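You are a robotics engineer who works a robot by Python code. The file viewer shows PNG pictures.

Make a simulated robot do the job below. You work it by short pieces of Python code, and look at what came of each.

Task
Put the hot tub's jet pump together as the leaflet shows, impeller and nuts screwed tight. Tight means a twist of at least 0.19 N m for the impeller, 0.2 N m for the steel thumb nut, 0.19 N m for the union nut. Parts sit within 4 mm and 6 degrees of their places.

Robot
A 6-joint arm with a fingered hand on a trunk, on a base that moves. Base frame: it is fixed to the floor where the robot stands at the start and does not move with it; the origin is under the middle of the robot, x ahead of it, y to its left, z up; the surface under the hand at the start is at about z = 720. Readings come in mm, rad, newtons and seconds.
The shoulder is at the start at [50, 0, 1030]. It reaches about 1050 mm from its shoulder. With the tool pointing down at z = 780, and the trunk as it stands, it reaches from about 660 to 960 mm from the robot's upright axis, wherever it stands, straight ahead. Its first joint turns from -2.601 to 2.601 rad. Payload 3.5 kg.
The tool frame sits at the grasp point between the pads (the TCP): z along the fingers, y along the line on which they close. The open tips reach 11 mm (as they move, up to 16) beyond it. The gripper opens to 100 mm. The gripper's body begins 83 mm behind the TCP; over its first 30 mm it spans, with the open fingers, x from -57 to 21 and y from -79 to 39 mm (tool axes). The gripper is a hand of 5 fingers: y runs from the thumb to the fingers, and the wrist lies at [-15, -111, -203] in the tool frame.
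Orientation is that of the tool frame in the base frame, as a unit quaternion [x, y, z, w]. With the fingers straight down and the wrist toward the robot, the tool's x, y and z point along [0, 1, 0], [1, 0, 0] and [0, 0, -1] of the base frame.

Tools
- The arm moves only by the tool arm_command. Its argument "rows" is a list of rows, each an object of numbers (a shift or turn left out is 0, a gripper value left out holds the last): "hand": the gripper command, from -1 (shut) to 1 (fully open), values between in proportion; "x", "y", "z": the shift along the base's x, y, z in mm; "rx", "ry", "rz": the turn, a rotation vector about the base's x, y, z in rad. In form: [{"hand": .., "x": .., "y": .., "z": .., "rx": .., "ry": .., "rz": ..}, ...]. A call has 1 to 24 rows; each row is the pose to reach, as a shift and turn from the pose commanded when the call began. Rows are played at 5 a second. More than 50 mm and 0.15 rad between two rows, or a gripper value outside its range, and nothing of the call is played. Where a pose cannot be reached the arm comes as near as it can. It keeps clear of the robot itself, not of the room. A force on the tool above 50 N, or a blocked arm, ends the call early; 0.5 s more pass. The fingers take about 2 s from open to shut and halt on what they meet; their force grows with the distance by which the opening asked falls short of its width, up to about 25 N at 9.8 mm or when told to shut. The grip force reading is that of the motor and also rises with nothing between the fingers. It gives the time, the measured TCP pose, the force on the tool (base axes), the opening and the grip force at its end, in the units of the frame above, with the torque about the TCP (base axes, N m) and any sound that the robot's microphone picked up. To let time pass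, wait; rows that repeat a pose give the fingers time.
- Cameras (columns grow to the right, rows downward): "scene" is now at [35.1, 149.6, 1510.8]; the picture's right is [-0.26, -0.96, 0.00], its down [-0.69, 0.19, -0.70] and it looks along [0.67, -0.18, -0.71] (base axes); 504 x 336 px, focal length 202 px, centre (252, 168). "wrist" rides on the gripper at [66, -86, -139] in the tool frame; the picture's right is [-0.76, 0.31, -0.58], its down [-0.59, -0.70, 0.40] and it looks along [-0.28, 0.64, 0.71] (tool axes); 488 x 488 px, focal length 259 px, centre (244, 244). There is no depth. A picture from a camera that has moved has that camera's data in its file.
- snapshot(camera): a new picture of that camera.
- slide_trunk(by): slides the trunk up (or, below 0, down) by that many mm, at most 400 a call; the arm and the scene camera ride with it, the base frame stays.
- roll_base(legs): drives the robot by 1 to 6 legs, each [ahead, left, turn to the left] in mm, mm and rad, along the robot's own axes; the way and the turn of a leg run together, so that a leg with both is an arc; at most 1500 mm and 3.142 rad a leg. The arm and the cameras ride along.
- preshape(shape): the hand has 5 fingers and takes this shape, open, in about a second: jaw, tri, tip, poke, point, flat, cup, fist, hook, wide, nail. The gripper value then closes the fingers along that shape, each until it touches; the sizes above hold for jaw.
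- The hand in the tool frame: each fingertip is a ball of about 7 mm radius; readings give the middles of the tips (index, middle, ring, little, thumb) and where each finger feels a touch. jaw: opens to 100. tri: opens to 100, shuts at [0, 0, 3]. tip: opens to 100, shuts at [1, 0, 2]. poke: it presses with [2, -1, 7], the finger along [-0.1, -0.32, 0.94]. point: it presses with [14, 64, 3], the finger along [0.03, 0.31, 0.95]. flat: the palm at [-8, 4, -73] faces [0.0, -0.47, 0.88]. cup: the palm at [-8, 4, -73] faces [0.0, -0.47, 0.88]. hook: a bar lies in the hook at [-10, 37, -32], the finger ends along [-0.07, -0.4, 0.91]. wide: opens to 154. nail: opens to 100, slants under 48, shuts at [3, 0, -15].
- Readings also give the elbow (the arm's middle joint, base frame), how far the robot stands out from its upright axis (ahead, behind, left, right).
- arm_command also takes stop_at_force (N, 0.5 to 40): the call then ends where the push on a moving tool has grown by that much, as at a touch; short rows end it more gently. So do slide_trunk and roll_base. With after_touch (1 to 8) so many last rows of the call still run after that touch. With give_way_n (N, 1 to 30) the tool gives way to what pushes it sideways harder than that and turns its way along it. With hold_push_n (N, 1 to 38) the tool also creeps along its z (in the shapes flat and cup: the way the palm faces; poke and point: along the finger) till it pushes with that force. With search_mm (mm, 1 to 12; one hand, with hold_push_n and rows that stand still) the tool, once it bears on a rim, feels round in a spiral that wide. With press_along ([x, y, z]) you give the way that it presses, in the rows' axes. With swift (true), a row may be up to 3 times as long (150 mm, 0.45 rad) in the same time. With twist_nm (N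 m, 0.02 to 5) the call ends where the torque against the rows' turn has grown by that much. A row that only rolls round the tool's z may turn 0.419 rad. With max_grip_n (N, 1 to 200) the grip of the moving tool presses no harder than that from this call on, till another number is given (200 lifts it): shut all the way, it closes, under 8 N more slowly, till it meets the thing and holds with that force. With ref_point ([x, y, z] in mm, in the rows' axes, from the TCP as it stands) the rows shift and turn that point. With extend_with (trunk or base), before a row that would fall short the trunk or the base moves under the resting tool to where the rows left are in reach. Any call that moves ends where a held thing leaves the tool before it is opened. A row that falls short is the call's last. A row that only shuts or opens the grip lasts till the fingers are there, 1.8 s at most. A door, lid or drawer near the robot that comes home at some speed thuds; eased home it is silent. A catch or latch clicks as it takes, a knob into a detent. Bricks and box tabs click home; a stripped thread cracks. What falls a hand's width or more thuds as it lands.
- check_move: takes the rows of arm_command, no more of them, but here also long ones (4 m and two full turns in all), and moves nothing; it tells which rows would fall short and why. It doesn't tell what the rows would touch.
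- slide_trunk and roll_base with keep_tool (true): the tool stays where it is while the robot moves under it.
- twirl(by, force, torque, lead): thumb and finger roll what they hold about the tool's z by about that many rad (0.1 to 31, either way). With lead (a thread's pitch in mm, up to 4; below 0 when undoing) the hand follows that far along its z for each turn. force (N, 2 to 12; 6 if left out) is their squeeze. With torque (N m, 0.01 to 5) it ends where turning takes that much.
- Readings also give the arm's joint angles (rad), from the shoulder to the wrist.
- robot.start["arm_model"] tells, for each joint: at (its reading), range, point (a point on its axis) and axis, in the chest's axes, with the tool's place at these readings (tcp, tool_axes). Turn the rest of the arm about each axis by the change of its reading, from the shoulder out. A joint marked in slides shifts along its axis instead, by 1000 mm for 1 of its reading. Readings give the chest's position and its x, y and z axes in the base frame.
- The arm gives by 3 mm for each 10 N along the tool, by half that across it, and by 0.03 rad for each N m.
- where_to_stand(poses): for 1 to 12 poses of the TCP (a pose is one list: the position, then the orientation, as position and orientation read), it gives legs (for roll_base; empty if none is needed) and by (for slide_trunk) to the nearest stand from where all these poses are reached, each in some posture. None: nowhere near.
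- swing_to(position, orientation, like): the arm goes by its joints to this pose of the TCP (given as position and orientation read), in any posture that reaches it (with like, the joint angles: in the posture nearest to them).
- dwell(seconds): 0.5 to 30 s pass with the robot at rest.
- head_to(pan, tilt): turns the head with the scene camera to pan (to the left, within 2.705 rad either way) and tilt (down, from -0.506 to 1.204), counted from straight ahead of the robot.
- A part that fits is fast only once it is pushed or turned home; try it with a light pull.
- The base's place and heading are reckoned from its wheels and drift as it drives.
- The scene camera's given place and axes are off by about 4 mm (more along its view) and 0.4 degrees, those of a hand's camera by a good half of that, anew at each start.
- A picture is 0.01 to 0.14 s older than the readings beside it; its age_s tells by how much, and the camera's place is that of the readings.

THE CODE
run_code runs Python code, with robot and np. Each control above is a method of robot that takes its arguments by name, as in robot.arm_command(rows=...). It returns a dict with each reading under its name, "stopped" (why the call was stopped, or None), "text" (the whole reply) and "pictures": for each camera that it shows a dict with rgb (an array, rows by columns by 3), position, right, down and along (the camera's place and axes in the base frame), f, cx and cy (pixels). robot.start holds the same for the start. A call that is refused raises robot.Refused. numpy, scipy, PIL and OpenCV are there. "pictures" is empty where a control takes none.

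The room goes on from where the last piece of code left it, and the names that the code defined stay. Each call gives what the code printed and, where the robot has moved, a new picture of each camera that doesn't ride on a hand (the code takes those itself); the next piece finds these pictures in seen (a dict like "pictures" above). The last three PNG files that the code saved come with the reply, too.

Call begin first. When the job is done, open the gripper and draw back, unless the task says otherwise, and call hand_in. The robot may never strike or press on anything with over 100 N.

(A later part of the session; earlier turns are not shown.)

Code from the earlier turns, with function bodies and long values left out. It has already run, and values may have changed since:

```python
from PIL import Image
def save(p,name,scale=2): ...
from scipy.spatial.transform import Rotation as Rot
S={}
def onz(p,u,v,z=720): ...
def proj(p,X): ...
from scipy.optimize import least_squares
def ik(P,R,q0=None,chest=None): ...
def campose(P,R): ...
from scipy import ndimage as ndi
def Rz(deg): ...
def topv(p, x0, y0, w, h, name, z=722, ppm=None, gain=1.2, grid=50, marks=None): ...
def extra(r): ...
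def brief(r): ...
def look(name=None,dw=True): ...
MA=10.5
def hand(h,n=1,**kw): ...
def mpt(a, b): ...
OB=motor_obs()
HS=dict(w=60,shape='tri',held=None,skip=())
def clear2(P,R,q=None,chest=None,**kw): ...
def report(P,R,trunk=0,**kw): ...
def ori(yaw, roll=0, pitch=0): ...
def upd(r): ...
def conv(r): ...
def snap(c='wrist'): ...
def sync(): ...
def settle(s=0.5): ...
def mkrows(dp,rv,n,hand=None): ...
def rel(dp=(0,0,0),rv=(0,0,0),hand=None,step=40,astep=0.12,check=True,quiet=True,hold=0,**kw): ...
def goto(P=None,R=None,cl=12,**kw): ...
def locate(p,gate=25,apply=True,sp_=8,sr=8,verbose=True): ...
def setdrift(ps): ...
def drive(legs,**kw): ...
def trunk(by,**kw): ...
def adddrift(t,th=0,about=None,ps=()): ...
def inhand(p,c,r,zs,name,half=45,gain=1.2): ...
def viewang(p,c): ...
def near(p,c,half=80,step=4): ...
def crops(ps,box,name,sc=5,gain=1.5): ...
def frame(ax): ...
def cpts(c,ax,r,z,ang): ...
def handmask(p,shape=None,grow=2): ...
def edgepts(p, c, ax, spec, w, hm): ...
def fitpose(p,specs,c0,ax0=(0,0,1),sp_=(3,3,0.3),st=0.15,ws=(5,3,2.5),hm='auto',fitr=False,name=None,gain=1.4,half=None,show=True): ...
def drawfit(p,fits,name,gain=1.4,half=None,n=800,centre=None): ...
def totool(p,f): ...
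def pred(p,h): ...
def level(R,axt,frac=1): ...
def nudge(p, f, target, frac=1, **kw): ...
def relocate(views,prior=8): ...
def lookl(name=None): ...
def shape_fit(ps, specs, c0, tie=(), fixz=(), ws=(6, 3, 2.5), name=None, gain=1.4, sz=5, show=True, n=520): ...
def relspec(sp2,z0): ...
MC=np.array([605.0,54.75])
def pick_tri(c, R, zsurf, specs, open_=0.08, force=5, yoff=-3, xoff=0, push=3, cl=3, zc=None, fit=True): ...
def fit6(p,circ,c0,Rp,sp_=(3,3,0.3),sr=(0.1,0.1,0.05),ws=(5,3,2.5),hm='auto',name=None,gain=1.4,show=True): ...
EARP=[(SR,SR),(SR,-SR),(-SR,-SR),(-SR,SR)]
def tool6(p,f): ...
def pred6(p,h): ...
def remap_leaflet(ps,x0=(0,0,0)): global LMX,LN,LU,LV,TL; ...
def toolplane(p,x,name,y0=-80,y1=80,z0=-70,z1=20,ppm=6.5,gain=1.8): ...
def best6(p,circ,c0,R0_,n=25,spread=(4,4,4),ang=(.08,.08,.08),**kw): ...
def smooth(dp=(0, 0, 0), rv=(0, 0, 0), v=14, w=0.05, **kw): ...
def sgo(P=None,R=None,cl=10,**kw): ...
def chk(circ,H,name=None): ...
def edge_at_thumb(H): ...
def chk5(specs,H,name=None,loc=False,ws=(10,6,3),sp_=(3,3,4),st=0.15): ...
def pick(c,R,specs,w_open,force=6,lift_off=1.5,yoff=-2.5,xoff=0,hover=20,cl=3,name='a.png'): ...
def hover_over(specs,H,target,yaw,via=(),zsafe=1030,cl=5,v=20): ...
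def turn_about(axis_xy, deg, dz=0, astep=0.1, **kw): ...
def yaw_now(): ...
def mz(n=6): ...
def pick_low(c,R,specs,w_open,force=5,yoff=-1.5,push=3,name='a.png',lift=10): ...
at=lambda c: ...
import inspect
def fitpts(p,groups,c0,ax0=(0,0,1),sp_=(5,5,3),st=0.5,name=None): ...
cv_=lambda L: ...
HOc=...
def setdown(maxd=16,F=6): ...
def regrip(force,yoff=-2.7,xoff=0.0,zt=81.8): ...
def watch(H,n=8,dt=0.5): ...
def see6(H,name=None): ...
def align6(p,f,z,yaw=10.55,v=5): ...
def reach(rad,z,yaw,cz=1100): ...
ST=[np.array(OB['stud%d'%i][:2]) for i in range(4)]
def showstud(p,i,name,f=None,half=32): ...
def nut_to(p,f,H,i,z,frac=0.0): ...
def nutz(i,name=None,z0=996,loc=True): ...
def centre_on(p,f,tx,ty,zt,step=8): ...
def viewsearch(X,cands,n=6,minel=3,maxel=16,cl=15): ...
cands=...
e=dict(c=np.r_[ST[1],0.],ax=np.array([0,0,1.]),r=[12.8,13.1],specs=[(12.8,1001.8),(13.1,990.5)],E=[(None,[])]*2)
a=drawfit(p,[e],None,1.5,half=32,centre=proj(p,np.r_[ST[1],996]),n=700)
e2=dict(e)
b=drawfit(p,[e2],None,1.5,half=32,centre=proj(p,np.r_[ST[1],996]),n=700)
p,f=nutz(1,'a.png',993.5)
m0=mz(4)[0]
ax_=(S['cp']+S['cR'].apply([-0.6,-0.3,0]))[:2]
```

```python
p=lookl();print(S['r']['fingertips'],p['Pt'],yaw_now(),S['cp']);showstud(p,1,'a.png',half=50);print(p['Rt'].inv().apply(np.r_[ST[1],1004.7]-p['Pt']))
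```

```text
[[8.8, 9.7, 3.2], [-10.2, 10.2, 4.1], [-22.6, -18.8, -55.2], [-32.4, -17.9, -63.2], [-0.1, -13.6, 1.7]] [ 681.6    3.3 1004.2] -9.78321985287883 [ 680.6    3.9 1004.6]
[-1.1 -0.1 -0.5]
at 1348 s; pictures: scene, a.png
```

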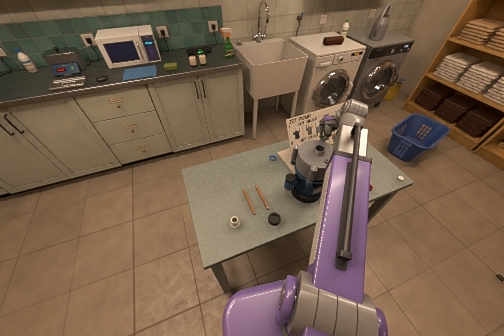

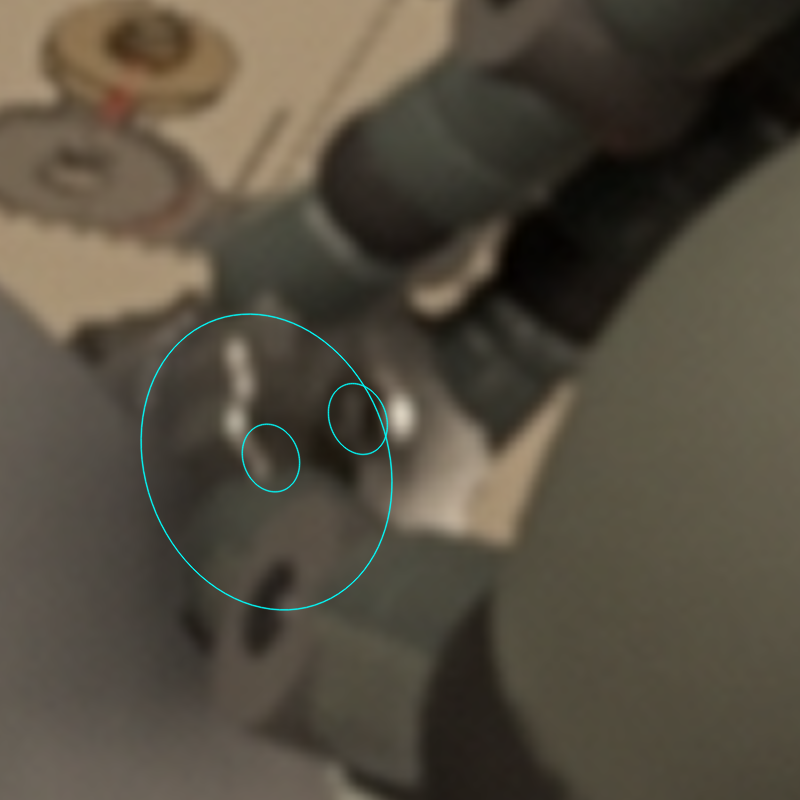

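```python
hand(-0.24,4);settle();rel([0,0,26],step=8);goto(np.r_[ST[1],1032],ori(10),cl=4)
p,f=nutz(1,'a.png',993.5)
def knurl(p,f,n=12):
    # phase of the 12 lobes (deg, mod 30), from the top outline
    e=edgepts(p,f['c'],np.array([0,0,1.]),(12.8,11.3,'far',110,'gray',0),2.5,handmask(p))
    X=np.array([onz(p,u,v,f['c'][2]+11.3) for u,v in e[1]])[:,:2]-f['c'][:2];a=np.arctan2(X[:,1],X[:,0]);r_=np.hypot(*X.T)
    A=np.c_[np.ones(len(a)),np.cos(a),np.sin(a),np.cos(n*a),np.sin(n*a)];s=least_squares(lambda x:A@x-r_,np.r_[12.8,0,0,0,0],loss='soft_l1',f_scale=0.3).x
    return round(np.degrees(np.arctan2(s[4],s[3]))/n%30,1),round(np.hypot(s[3],s[4]),2)
print(knurl(p,f))
```

```text
c [681.22, 2.41, 992.98] tilt deg [-0.0, 0.0] r  64 / 93 med 0.42
(np.float64(0.5), np.float64(0.31))
at 1355 s; pictures: scene, a.png
```

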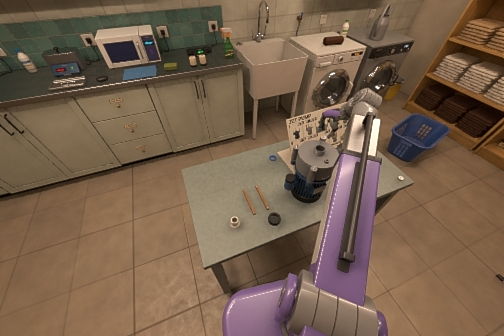

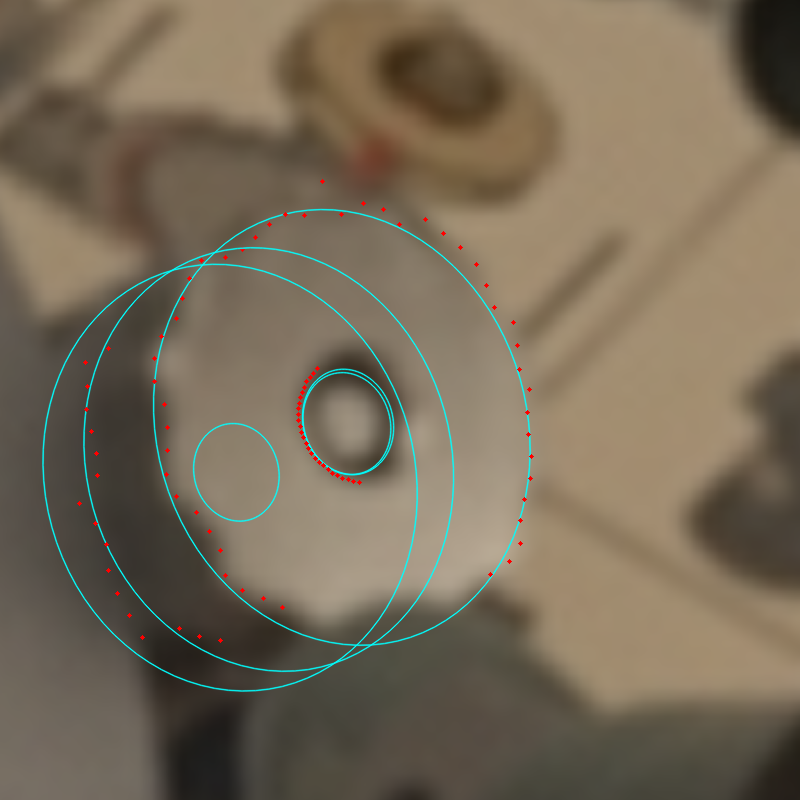

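```python
NUs=[(12.8,13.4,'all',180,'gray',0),(3.5,13.4,'near',80,'gray',1),(12.8,4.6,'near',50,'gray',0)]
def knurl(p,f,n=12):
    e=edgepts(p,f['c'],np.array([0,0,1.]),(12.8,13.4,'all',180,'gray',0),2.5,handmask(p))
    X=np.array([onz(p,u,v,f['c'][2]+13.4) for u,v in e[1]])[:,:2]-f['c'][:2];a=np.arctan2(X[:,1],X[:,0]);r_=np.hypot(*X.T)
    A=np.c_[np.ones(len(a)),np.cos(a),np.sin(a),np.cos(n*a),np.sin(n*a)];s=least_squares(lambda x:A@x-r_,np.r_[12.8,0,0,0,0],loss='soft_l1',f_scale=0.3).x
    return float(round(np.degrees(np.arctan2(s[4],s[3]))/n%30,1)),float(round(np.hypot(s[3],s[4]),2))
goto(np.r_[ST[1],1050],ori(-25),cl=4)
upd(robot.preshape(shape='tip'));HS['shape']='tip';hand(-0.26,3,max_grip_n=200);settle();sync()
goto(np.r_[ST[1],1032],ori(-25),cl=4);p,f=nutz(1,'a.png',991);print(knurl(p,f))
centre_on(p,f,0.4,-0.3,13.4);print(S['cp'])
r=upd(robot.twirl(by=3,force=10,torque=0.28,lead=1.25));print(r['time'],r['moment'],extra(r),r['text'].split('\n')[-4:]);settle();sync();print(yaw_now(),S['cp'])
hand(-0.26,3);rel([0,0,25],step=8);goto(np.r_[ST[1],1032],ori(-25),cl=4);p,f=nutz(1,'b.png',991);print(knurl(p,f))
```

```text
c [681.4, 2.59, 991.27] tilt deg [0.0, 0.1] r  66 / 97 med 0.5
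(28.8, 0.39)
[ 680.6    2.7 1004.4]
1381.9 [0.03, -0.11, 0.18] ['touch: [[4.8, 12.0, 1.3], -, -, -, -]', 'fingers rolled: 2.967', 'strokes: 7'] ['chest axes: [[0.9998, 0.0175, -0.0005], [-0.0175, 0.9998, -0.0012], [0.0005, 0.0013, 1.0]]', 'head pan, tilt: [-0.202, 0.85]', 'fingers rolled: 2.967', 'strokes: 7']
-25.195706720024234 [ 679.4    1.1 1005.5]
c [681.22, 2.2, 990.94] tilt deg [-0.0, -0.0] r  10 / 53 med 1.62
(16.8, 0.11)
at 1386 s; pictures: scene, a.png, b.png
```

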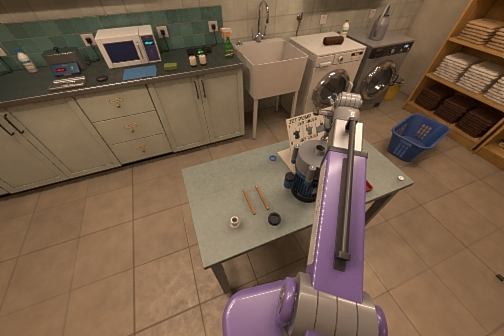

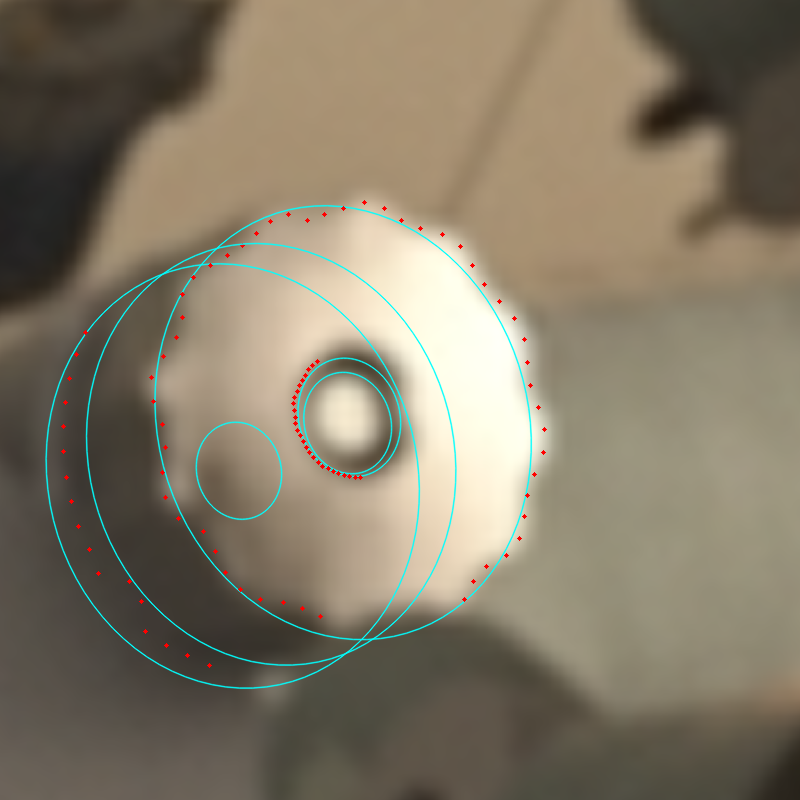

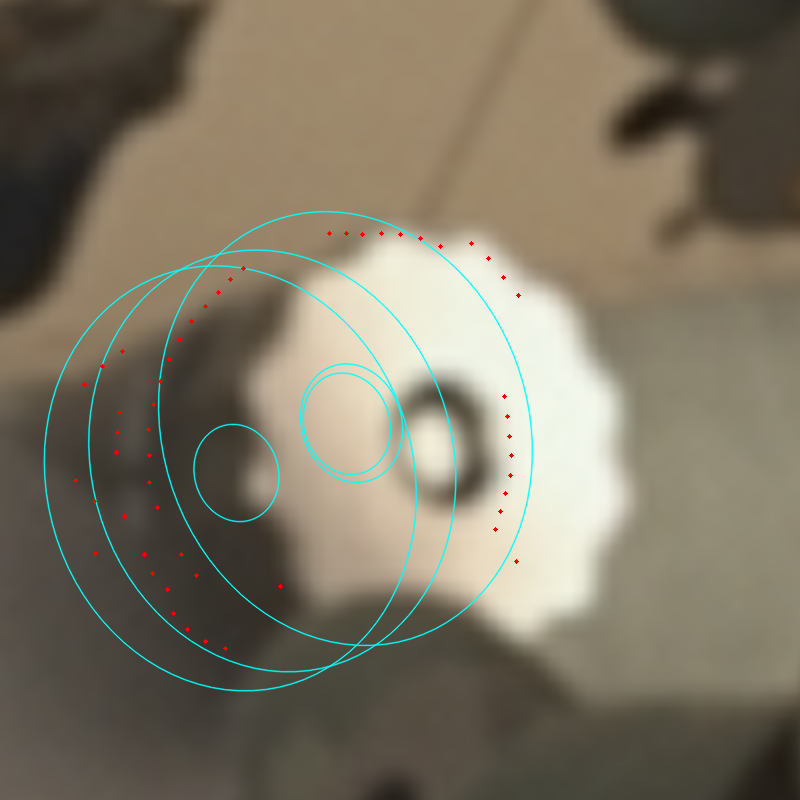

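```python
save(p,'a.png');brief(S['r'])
g=best6(p,HOc,[*MC,923.5],Rz(10.5),n=15,name='b.png')
```

```text
t 1386.4 pos [ 682.6    4.4 1030.5] F [0.12, -0.28, -0.21] M [0.02, 0.02, -0.01] w 37.4 g 0.1 stop None []
c [606.91, 54.45, 925.11] tilt [0.5, 0.03] yaw 13.08 104 / 195 0.66
at 1386 s; pictures: a.png, b.png
```

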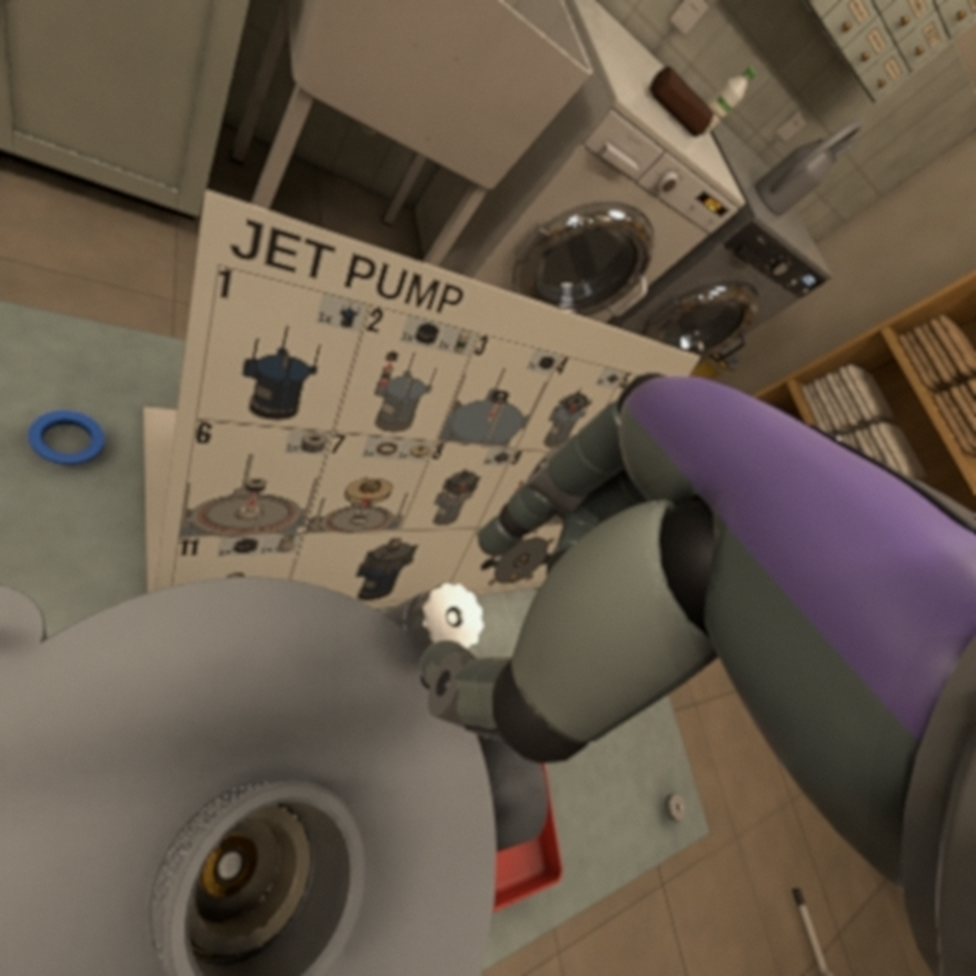

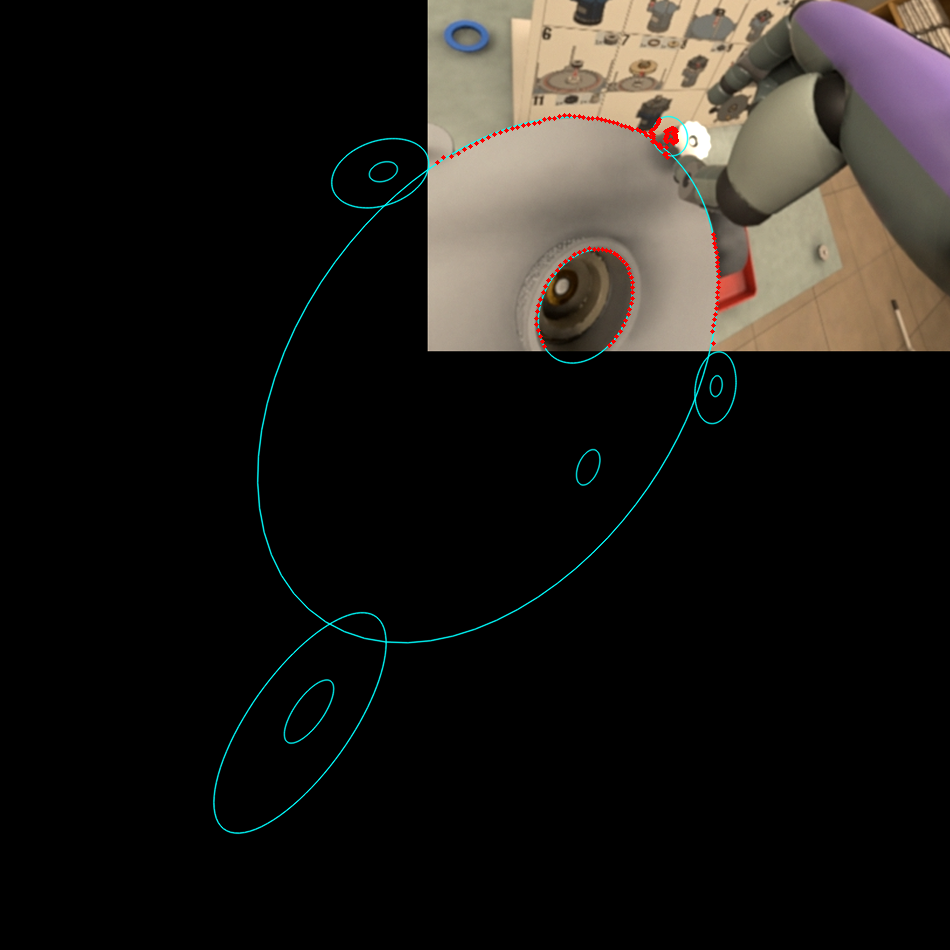

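```python
goto([670,20,1085],ori(-25),cl=4);PV=[lookl()]
for P,y in [([640,60,1100],-50),([620,20,1090],25)]:
    report(P,ori(y))
    try: goto(P,ori(y),cl=4);PV.append(lookl())
    except Exception as e: print(e)
gs=[]
for i,p_ in enumerate(PV): gs.append(best6(p_,HOc,[607,54,923.5],Rz(6),n=10,spread=(2,2,1),ang=(.005,.005,.03),name='abc'[i]+'.png'))
```

```text
[ 640.   60. 1100.] q [0.32, 1.96, 0.0, 0.05, -0.33, -1.4, 0.52] err 0.0 [('hinlet', 71), ('stud1', 94), ('housing', 98), ('shaft', 102)]
[ 620.   20. 1090.] q [0.65, 1.91, 0.0, 0.1, 0.56, -1.57, -0.98] err 0.0 [('hinlet', 64), ('stud1', 86), ('housing', 88), ('stud2', 89)]
c [608.08, 52.83, 923.04] tilt [-0.48, 0.51] yaw 7.23 209 / 307 0.38
c [607.33, 52.62, 923.06] tilt [0.06, 0.81] yaw 7.27 351 / 442 0.25
c [608.47, 53.82, 922.91] tilt [-0.54, 0.34] yaw 7.09 390 / 563 0.52
at 1394 s; pictures: scene, a.png, b.png, c.png
```

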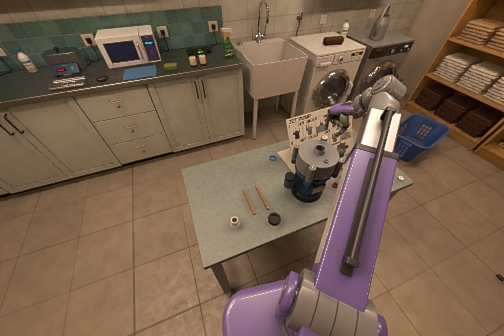

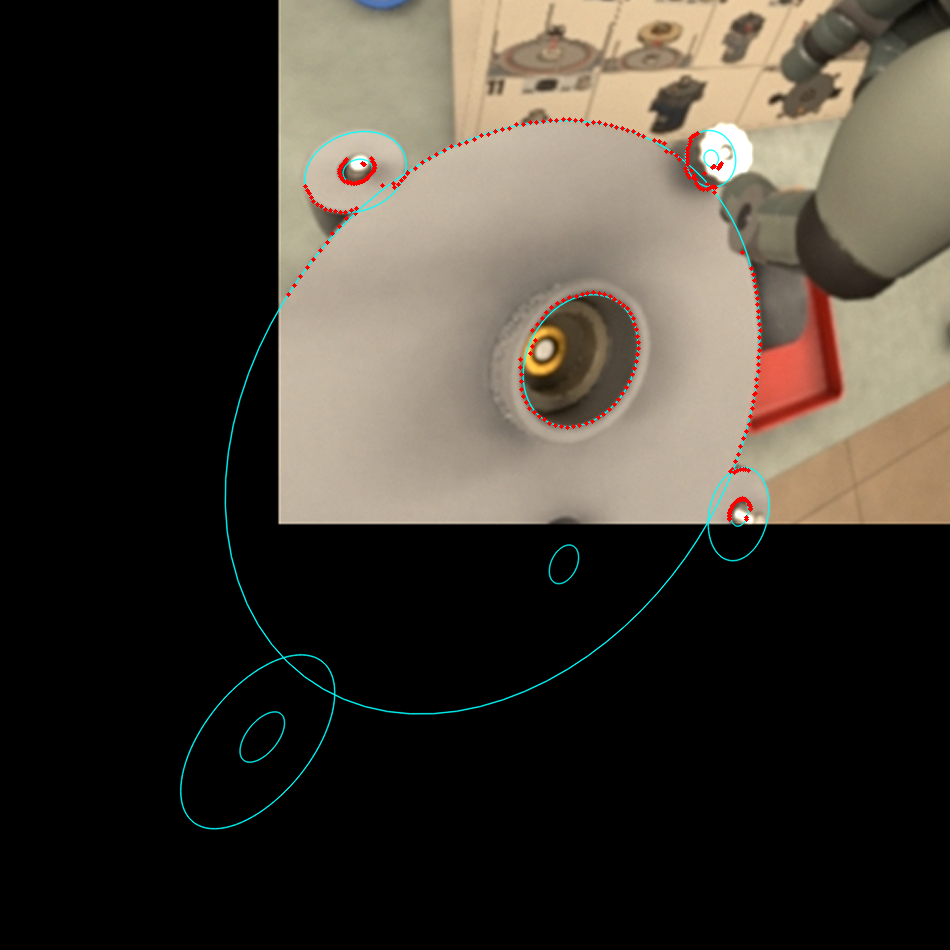

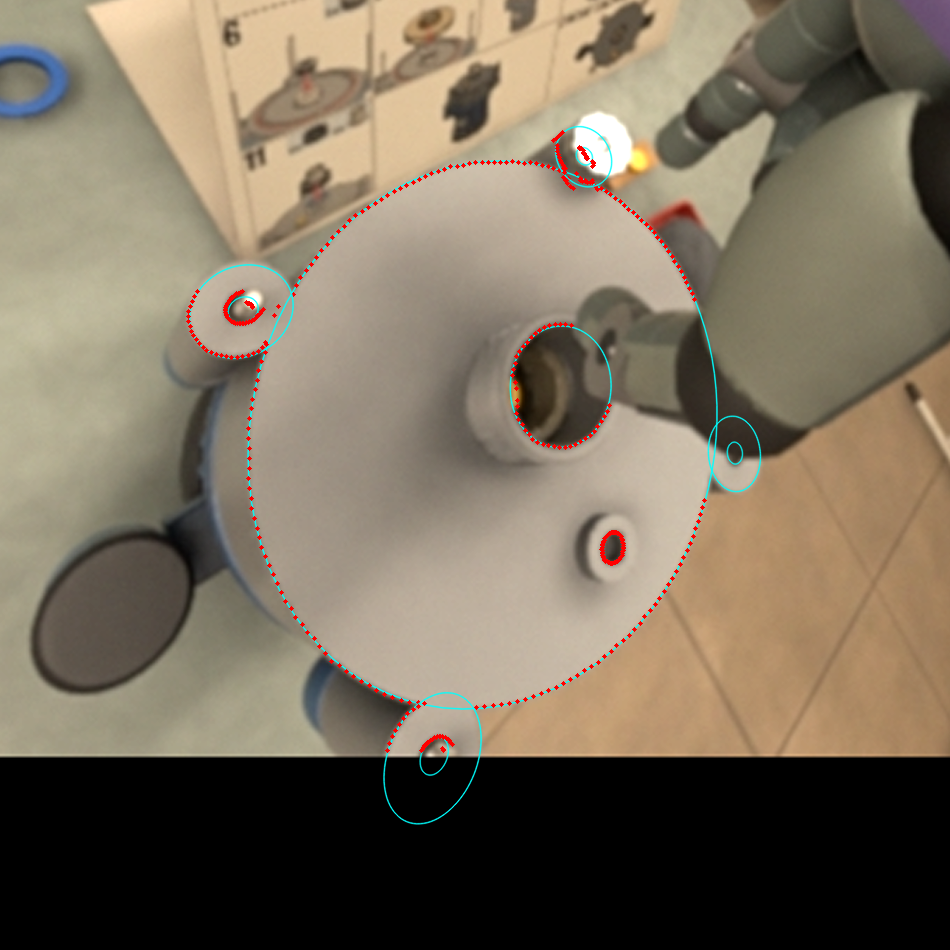

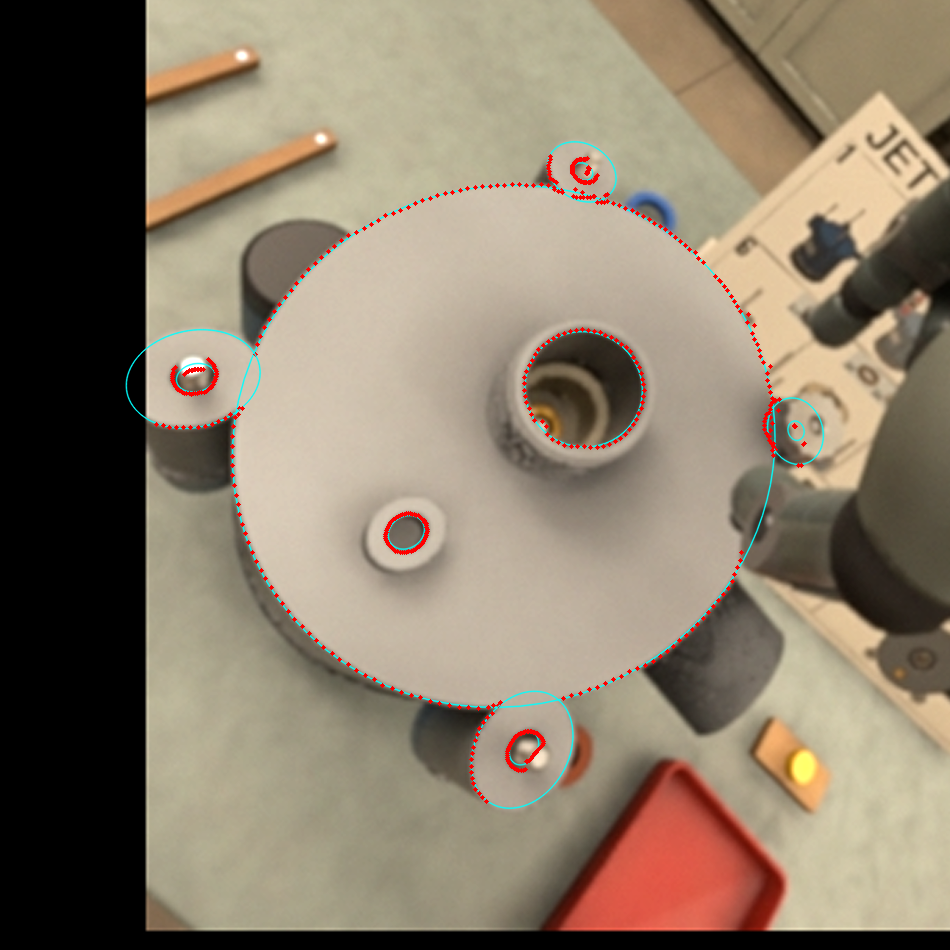

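```python
HOc=[(0,0,82.8,67,'all',180,'gray',0),(0,0,17.6,94.8,'all',180,'gray',1),(-54.8,0,4.5,76.5,'all',180,'gray',1)]+[(a,b,13.1,67,'near',70,'gray',0) for a,b in EARP]
def fitpump(ps,c0=None,y0=None,ws=(5,3,2.5),z0=923.5,circ=None,show=True):
    circ=circ or HOc;x=np.r_[MC if c0 is None else c0,MA if y0 is None else y0].astype(float);ax=np.array([0,0,1.]);hms=[handmask(p) for p in ps]
    cc=lambda x,s: np.r_[x[:2],z0]+Rz(x[2]).apply([s[0],s[1],0])
    for w in ws:
        E=[[edgepts(p,cc(x,s),ax,s[2:],w,hm) for s in circ] for p,hm in zip(ps,hms)]
        f=lambda x: np.concatenate([((proj(p,cpts(cc(x,s),ax,s[2],s[3],e[0]))-e[1])*e[2]).sum(1)/0.4 for p,Ep in zip(ps,E) for s,e in zip(circ,Ep) if len(e[0])])
        s_=least_squares(f,x,loss='cauchy');x=s_.x
    if show: print('pump',x.round(2).tolist(),'med',round(float(np.median(np.abs(s_.fun)))*0.4,2),len(s_.fun))
    return x
def setpump(x):
    global MC,MA,ST
    MC=np.array(x[:2]);MA=float(x[2]);ST=[mpt(a,b) for a,b in EARP]
    for k in ('flange','body','shaft','plate','impeller','housing','hinlet'): OB[k]=(*MC,*OB[k][2:])
    for i in range(4): OB['stud%d'%i]=(*ST[i],*OB['stud%d'%i][2:]);OB['ear%d'%i]=(*ST[i],*OB['ear%d'%i][2:])
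    OB['boss']=(*mpt(-54.8,0),*OB['boss'][2:]);OB['outlet']=(*mpt(0,-105),*OB['outlet'][2:]);OB['pocket']=(*mpt(*PKab),*OB['pocket'][2:])
PKab=Rz(-10.5).apply(np.r_[np.array(OB['pocket'][:2])-MC,0])[:2];print(PKab)
for p_ in PV: fitpump([p_],(607.6,53.5),7.2)
x=fitpump(PV,(607.6,53.5),7.2);setpump(x);print(ST)
OB['stud1']=(*ST[1],13,900,1005)
goto(np.r_[ST[1],1060],ori(-25),cl=4)
upd(robot.preshape(shape='tri'));HS['shape']='tri';hand(-0.24,3,max_grip_n=200);settle();sync()
goto(np.r_[ST[1],1032],ori(-25),cl=4);p,f=nutz(1,'a.png',991);print(knurl(p,f))
```

```text
[  0.  114.4]
pump [607.46, 53.56, 7.15] med 0.39 204
pump [607.53, 53.74, 7.28] med 0.37 333
pump [607.78, 54.11, 7.02] med 0.38 372
pump [607.6, 53.81, 7.05] med 0.38 910
[array([664.6, 126.9]), array([680.6,  -3.2]), array([550.6, -19.2]), array([534.6, 110.8])]
c [680.16, -3.25, 991.75] tilt deg [-0.1, 0.0] r  59 / 93 med 0.47
(17.3, 0.32)
at 1402 s; pictures: scene, a.png
```

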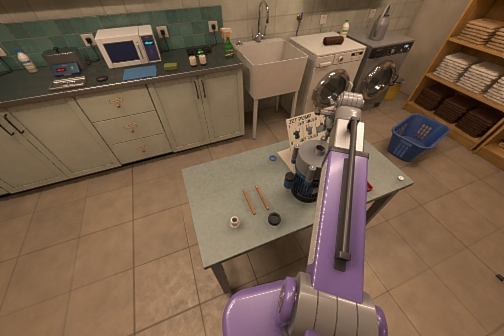

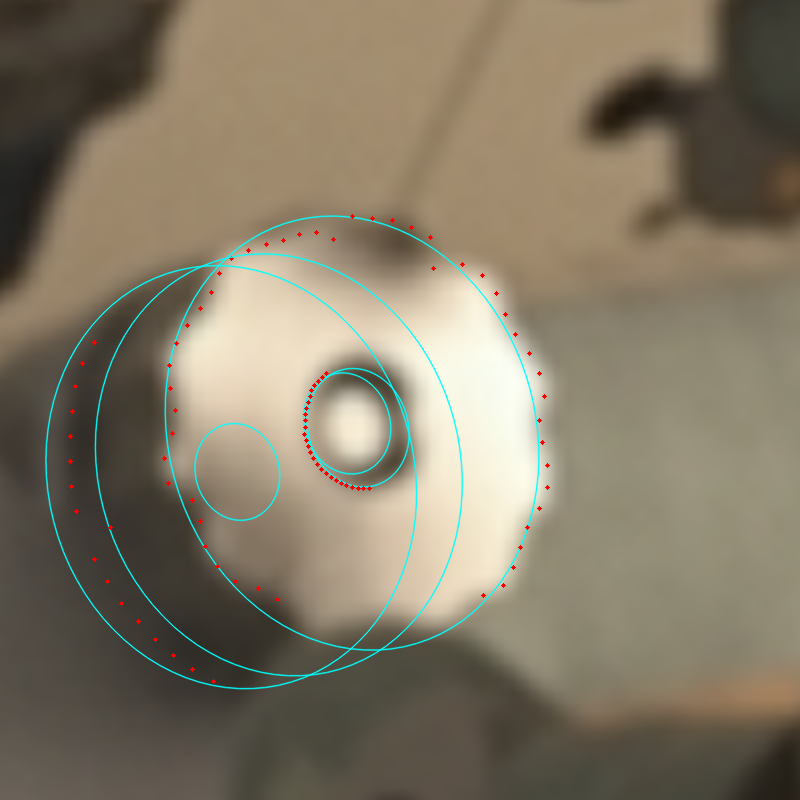

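```python
def null_side(n=3,tol=1.0):
    for i in range(n):
        m,F=mz(1)
        if np.hypot(*F[:2])<tol: break
        rel(np.r_[np.clip(F[:2]*0.18,-1,1),0]);settle()
    return F
def tighten(ax_,m0,step=-3,n=8,goal=0.3):
    out=[]
    for k in range(n):
        a=np.radians(step);o=S['cp']-np.r_[ax_,S['cp'][2]];rel(Rot.from_rotvec([0,0,a]).apply(o)-o,[0,0,a],astep=0.03,check=False)
        m,F=mz(4);r=S['r'];out.append(m[2]-m0[2])
        print('yaw %.1f Mz %.3f'%(yaw_now(),out[-1]),F.round(1),r['gripper_width'],r['grip_force'],extra(r))
        if out[-1]>goal or np.hypot(*F[:2])>6: break
        if np.hypot(*F[:2])>2: rel(np.r_[np.clip(F[:2]*0.12,-0.6,0.6),0]);ax_=ax_+np.clip(F[:2]*0.12,-0.6,0.6)
    return out
centre_on(p,f,-0.8,-0.5,13.4);m0=mz(8)[0];print(S['cp'],m0*1000)
hand(-1,5,max_grip_n=200);settle();brief(S['r']);print(null_side())
ax_=(S['cp']+S['cR'].apply([-0.8,-0.5,0]))[:2]
o=tighten(ax_,m0,n=6)
```

```text
[ 680.5   -3.  1005.3] [ -1.2 -11.2  -8.7]
t 1410.9 pos [ 681.1   -2.7 1004.4] F [1.54, 0.1, 0.28] M [0.02, 0.01, -0.06] w 11.8 g 24.8 stop None ['touch: [[8.8, 9.9, 4.4], [-7.4, 11.1, 2.4], -, -, [-0.3, -13.4, 2.9]]']
[ 2.7  4.8 -0. ]
yaw -28.0 Mz -0.011 [ 1.7  5.9 -0.1] 14.0 25.2 ['touch: [[5.8, 9.6, 3.6], [-7.2, 11.8, 4.2], -, -, [-3.1, -12.6, 2.0]]']
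at 1418 s; pictures: scene
```

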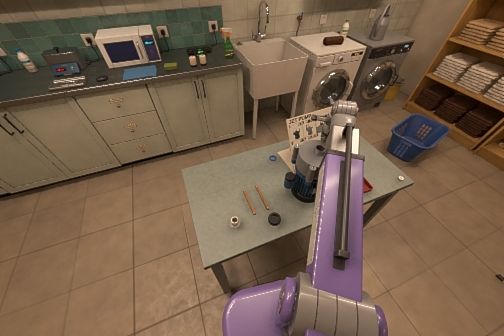

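```python
def tighten(ax_,m0,step=-3,n=8,goal=0.3,Fmax=7):
    out=[]
    for k in range(n):
        a=np.radians(step);o=S['cp']-np.r_[ax_,S['cp'][2]];rel(Rot.from_rotvec([0,0,a]).apply(o)-o,[0,0,a],astep=0.03,check=False)
        m,F=mz(3);r=S['r'];out.append(m[2]-m0[2])
        print('yaw %.1f Mz %.3f'%(yaw_now(),out[-1]),S['cR'].inv().apply(F).round(1),r['gripper_width'],r['grip_force'],extra(r))
        if out[-1]>goal or np.hypot(*F[:2])>Fmax: break
    return out
def above(i,yaw,name='a.png',z=1032):
    goto(np.r_[ST[i],z],ori(yaw),cl=4);p,f=nutz(i,name,991);print('knurl',knurl(p,f));return p,f
hand(-0.24,4);settle();rel([0,0,26],step=8)
p,f=above(1,-5)
centre_on(p,f,-0.5,-0.3,13.4);m0=mz(6)[0]
hand(-1,5,max_grip_n=200);settle();brief(S['r'])
ax_=(S['cp']+S['cR'].apply([-0.5,-0.3,0]))[:2]
o=tighten(ax_,m0,n=10)
```

```text
c [680.27, -3.21, 991.81] tilt deg [-0.1, 0.0] r  77 / 94 med 0.47
knurl (19.3, 0.36)
t 1432.9 pos [ 679.9   -3.6 1005.5] F [-0.68, 1.23, 0.22] M [0.02, 0.01, 0.03] w 17.6 g 17.7 stop None ['touch: [[5.9, 9.4, 3.1], [-6.9, 10.9, 3.3], -, -, [-0.1, -13.5, 2.2]]']
yaw -7.7 Mz 0.032 [ 1.7 -1.1 -0. ] 16.0 23.8 ['touch: [[5.7, 10.9, 2.7], [-5.9, 10.4, 4.3], -, -, [-0.6, -12.4, 2.1]]']
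yaw -10.7 Mz 0.122 [ 1.7 -0.8 -1.2] 15.4 24.6 ['touch: [[5.8, 10.7, 2.6], [-7.1, 10.5, 2.4], -, -, [-1.4, -13.6, 2.1]]']
yaw -13.5 Mz 0.175 [ 2.1 -2.  -1.1] 14.8 24.8 ['touch: [[5.5, 10.6, 3.6], [-7.8, 10.6, 4.1], -, -, [-0.2, -12.8, 2.2]]']
yaw -16.6 Mz 0.268 [ 3.8 -1.8 -1.5] 14.4 25.0 ['touch: [[4.9, 11.7, 3.2], [-6.9, 11.1, 4.5], -, -, [-0.5, -13.0, 2.6]]']
yaw -19.7 Mz 0.218 [ 2.5 -2.3 -1.5] 14.3 24.9 ['touch: [[7.9, 10.9, 3.7], [-5.7, 9.1, 3.4], -, -, [2.6, -13.0, 1.3]]']
yaw -22.7 Mz 0.138 [-3.3 -1.  -1.9] 13.6 24.8 ['touch: [[7.0, 11.0, 4.4], [-6.8, 9.2, 3.6], -, -, [2.4, -13.3, 2.4]]']
yaw -25.8 Mz 0.138 [-3.8  0.2 -1.3] 14.5 24.7 ['touch: [[4.2, 11.2, 4.3], [-7.2, 7.9, 3.4], -, -, [1.2, -12.7, 1.7]]']
yaw -29.1 Mz 0.052 [-2.7  1.4 -1.7] 14.4 25.2 ['touch: [[5.9, 9.8, 4.6], [-8.2, 9.1, 2.5], -, -, [-0.4, -12.9, 1.7]]']
yaw -32.1 Mz 0.055 [-3.8 -0.5 -2. ] 13.1 25.4 ['touch: [[7.6, 10.9, 3.4], [-8.0, 9.8, 3.8], -, -, [-1.4, -13.0, 1.5]]']
yaw -34.4 Mz 0.175 [-5.1 -0.3 -1.4] 14.3 24.9 ['touch: [[3.8, 12.1, 3.0], [-8.4, 9.7, 4.1], -, -, [-0.2, -13.4, 1.0]]']
at 1456 s; pictures: scene, a.png
```

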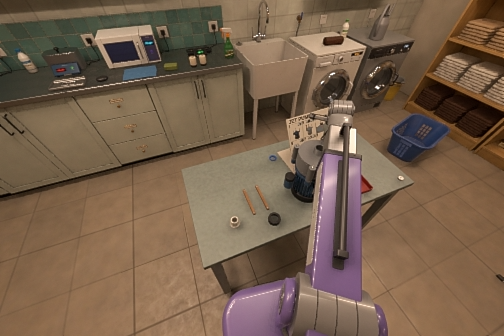

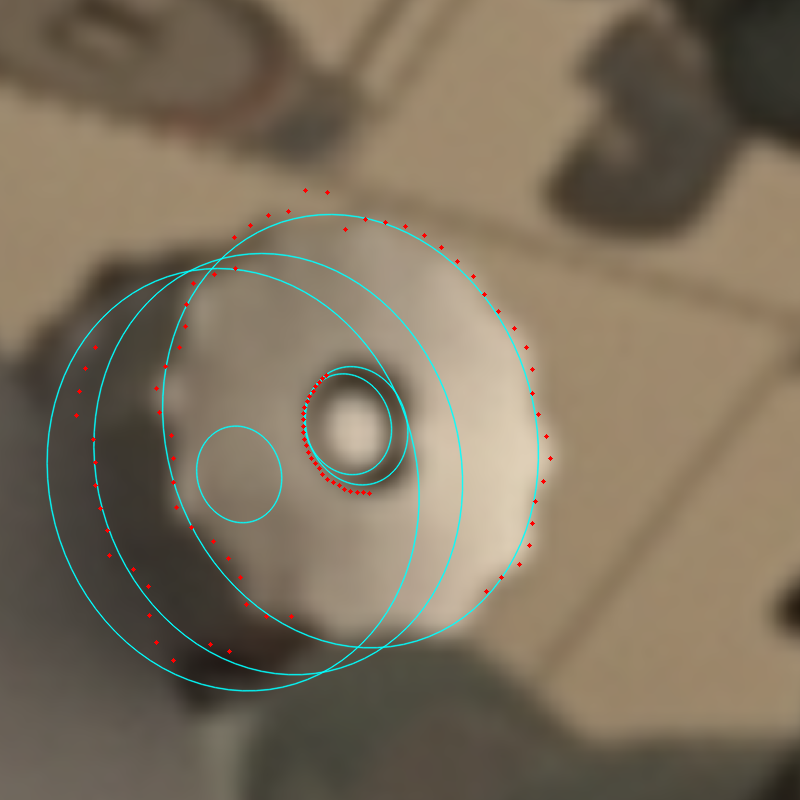

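```python
hand(-0.24,4);settle();rel([0,0,26],step=8)
p,f=above(1,-5);fitpump([p])
p,f=above(1,-25,'b.png');fitpump([p]);
```

```text
c [680.19, -3.2, 991.99] tilt deg [-0.1, 0.0] r  71 / 92 med 0.5
knurl (8.2, 0.31)
pump [607.49, 53.7, 7.58] med 0.37 181
c [680.16, -3.24, 991.82] tilt deg [-0.1, 0.0] r  62 / 92 med 0.39
knurl (8.8, 0.41)
pump [607.49, 53.65, 7.53] med 0.39 153
at 1465 s; pictures: scene, a.png, b.png
```

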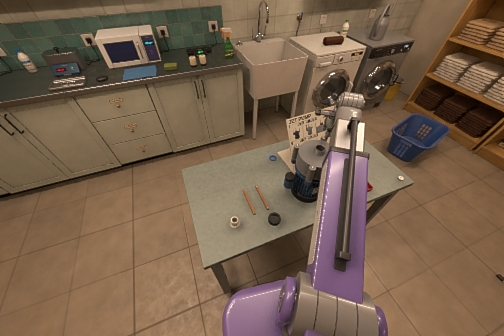

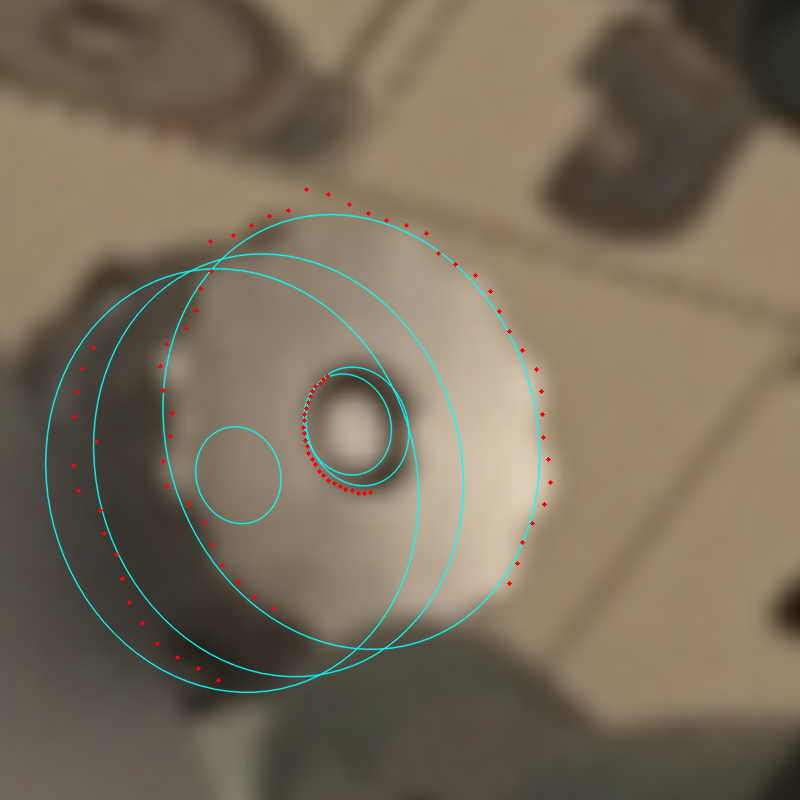

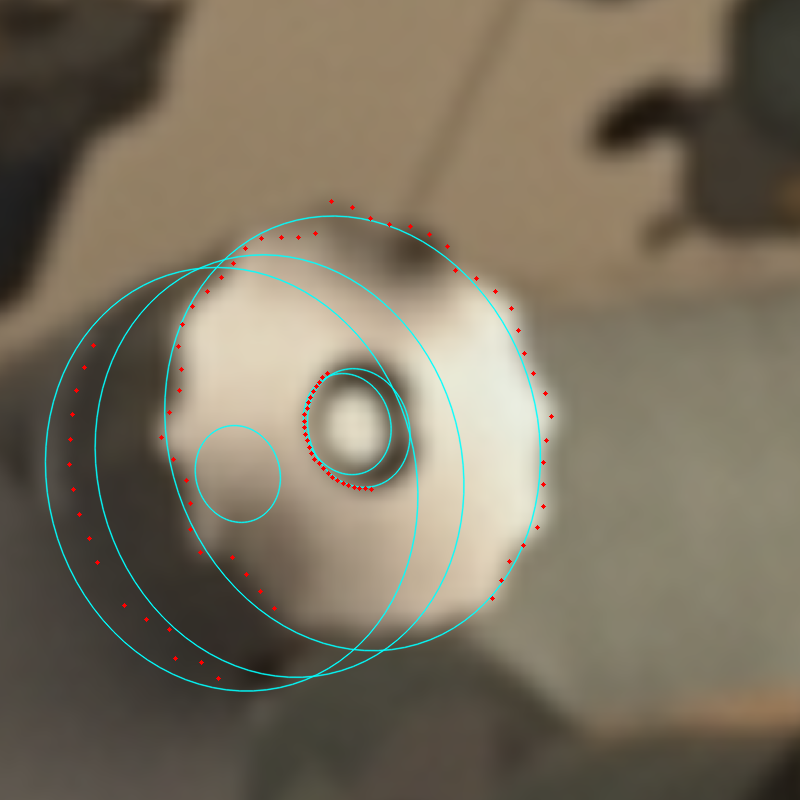

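```python
def prove(i,yaw,goal=0.24,n=8,step=-3,name='a.png'):
    p,f=above(i,yaw,None);k0=knurl(p,f)
    centre_on(p,f,-0.5,-0.3,13.4);m0=mz(6)[0]
    hand(-1,6,max_grip_n=200);settle()
    ax_=(S['cp']+S['cR'].apply([-0.5,-0.3,0]))[:2]
    o=tighten(ax_,m0,n=n,goal=goal,step=step)
    hand(-0.24,4);settle();rel([0,0,26],step=8)
    p,f=above(i,yaw,name);k1=knurl(p,f);print('peak %.3f  turned %.1f'%(max(o),(k0[0]-k1[0]+5)%30-5));return max(o)
prove(1,-20)
```

```text
c [680.2, -3.4, 991.19] tilt deg [-0.0, 0.0] r  58 / 92 med 0.53
knurl (9.4, 0.33)
yaw -22.9 Mz 0.020 [-2.4  2.2 -1.4] 14.3 25.2 ['touch: [[7.9, 11.7, 3.9], [-7.1, 11.3, 3.1], -, -, [0.5, -12.4, 1.4]]']
yaw -25.9 Mz 0.177 [-0.9 -1.5 -1.8] 14.2 25.2 ['touch: [[7.1, 11.4, 3.4], [-6.3, 9.8, 2.8], -, -, [-0.4, -12.6, 1.7]]']
yaw -28.9 Mz 0.187 [-1.4  0.9 -0. ] 13.7 25.0 ['touch: [[7.6, 10.9, 3.2], [-4.5, 10.9, 3.2], -, -, [0.9, -12.7, 2.6]]']
yaw -31.5 Mz 0.290 [-2.7 -0.2  0. ] 13.7 24.7 ['touch: [[6.7, 10.1, 3.6], [-5.3, 11.2, 3.9], -, -, [1.6, -13.0, 2.5]]']
c [680.23, -3.27, 991.36] tilt deg [-0.0, 0.0] r  57 / 91 med 0.52
knurl (8.7, 0.37)
peak 0.290  turned 0.7
at 1490 s; pictures: scene, a.png
```

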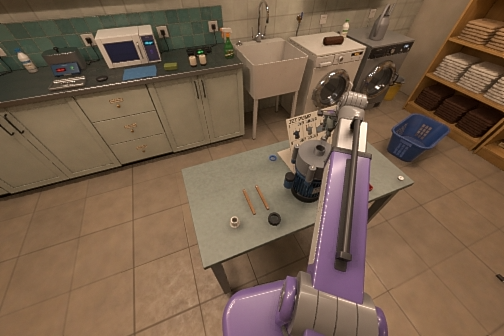

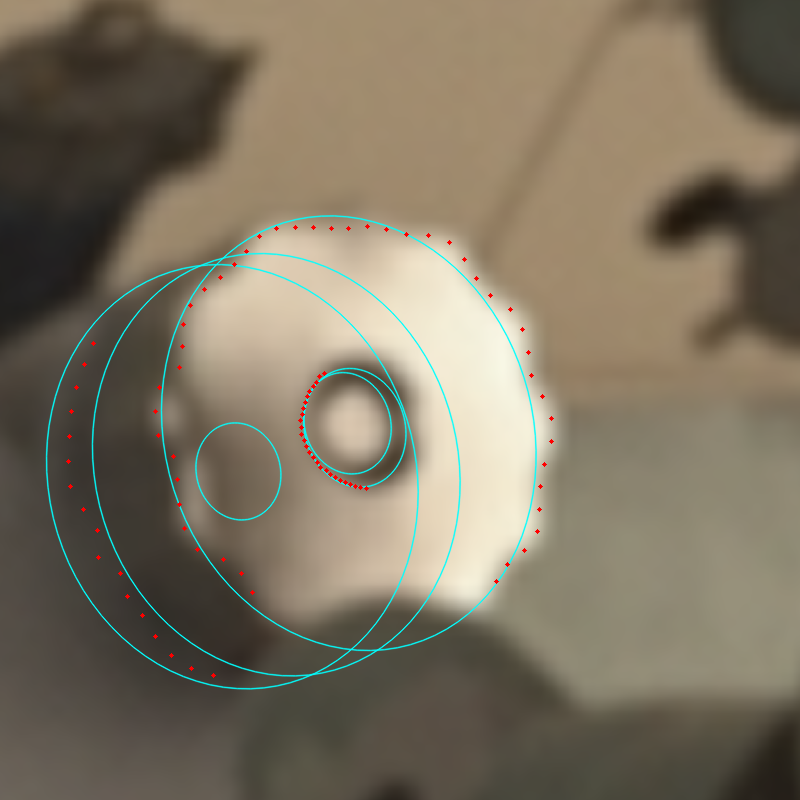

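```python
goto([740,130,1140],ori(-15),cl=5);HS['skip']=()
b=S['r']['robot x, y, heading'];print(b)
drive([[-125,0,0],[0,-572,0]])
print(S['cp'])
ps=relocate([([700,-250,1080],ori(5)),([720,-150,1090],ori(10))])
save(ps[0],'a.png')
```

```text
[37.0, 293.3, 0.014]
t 1496.3 pos [ 613.6 -439.9 1140.4] F [-0.2, 0.1, -0.2] M [-0.01, -0.01, 0.03] w 39.8 g 0.1 stop None []
[-84.7, -284.6, 0.028]
[ 613.7 -440.1 1140.4]
locate 246 / 274 d [ 6.6  4.3  0.7 -1.   0.5 -4.4] sig [0.1 0.2 0.2]
locate 239 / 266 d [ 6.5  5.4  0.4 -0.1 -0.1 -4.8] sig [0.1 0.1 0.2]
drift -0.96 [5.4 3.8 0. ] [[0.3, -0.6, 0.7], [-0.3, 0.6, 0.4]]
at 1502 s; pictures: scene, a.png
```

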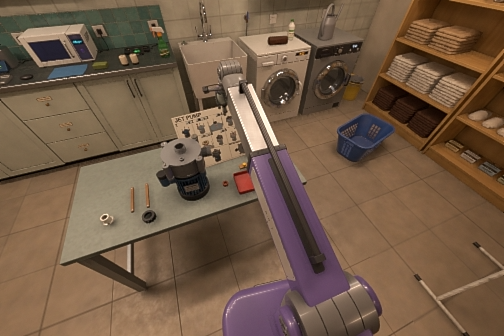

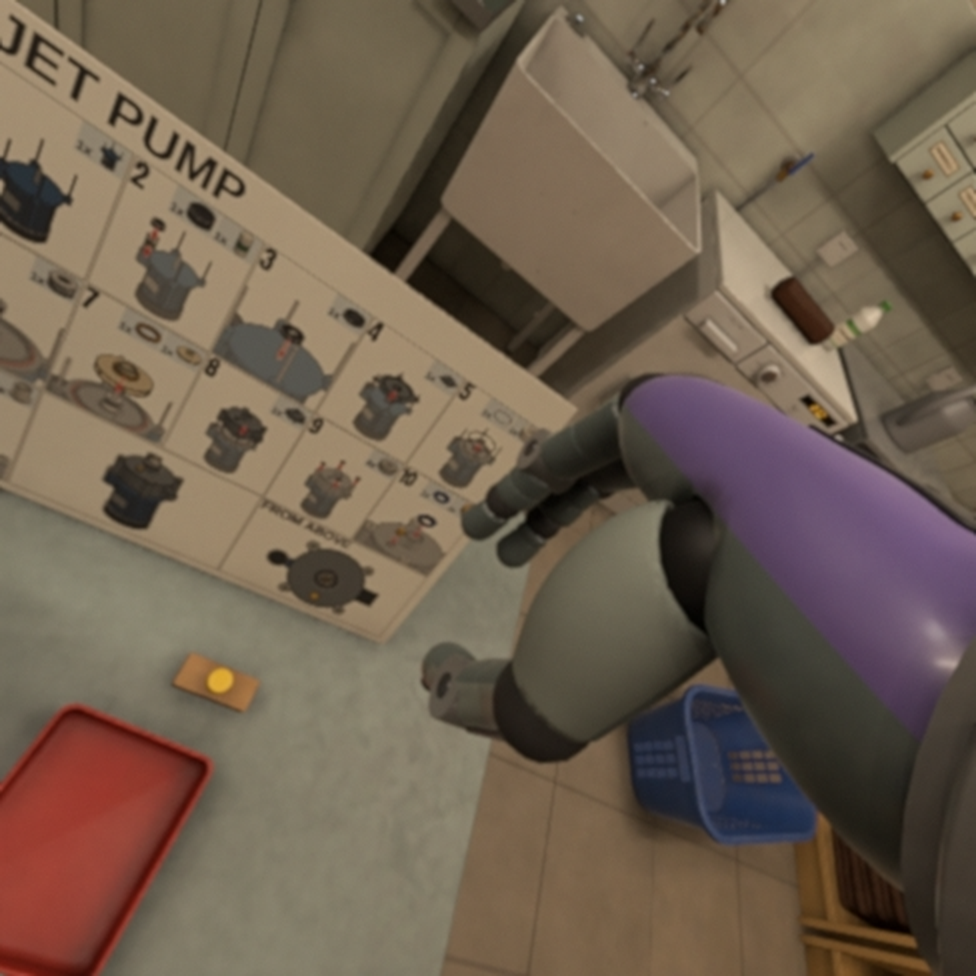

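```python
goto([760,-330,960],ori(10));R=ori(15)*Rot.from_rotvec([np.radians(-15),0,0]);P=np.array([790,-335,850.]);report(P,R)
goto(P,R,cl=10);p=lookl();save(p,'a.png')
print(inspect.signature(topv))
goto([680,-400,900],ori(-10));goto([585,-478,790],ori(-25));p=look();NB=onz(p,*proj(p,np.array([580,-476,734.])),734);save(p,'b.png')
f=fitpose(p,NUs,[580,-476,720.5],sp_=(6,6,0.1),st=0.001,ws=(8,5,3,2.5),name='c.png')
```

```text
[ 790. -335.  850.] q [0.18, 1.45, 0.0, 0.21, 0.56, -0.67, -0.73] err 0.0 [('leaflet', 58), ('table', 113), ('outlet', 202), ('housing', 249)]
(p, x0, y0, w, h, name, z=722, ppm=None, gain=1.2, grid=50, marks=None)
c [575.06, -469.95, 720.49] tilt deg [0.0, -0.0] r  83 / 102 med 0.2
at 1512 s; pictures: scene, a.png, b.png, c.png
```

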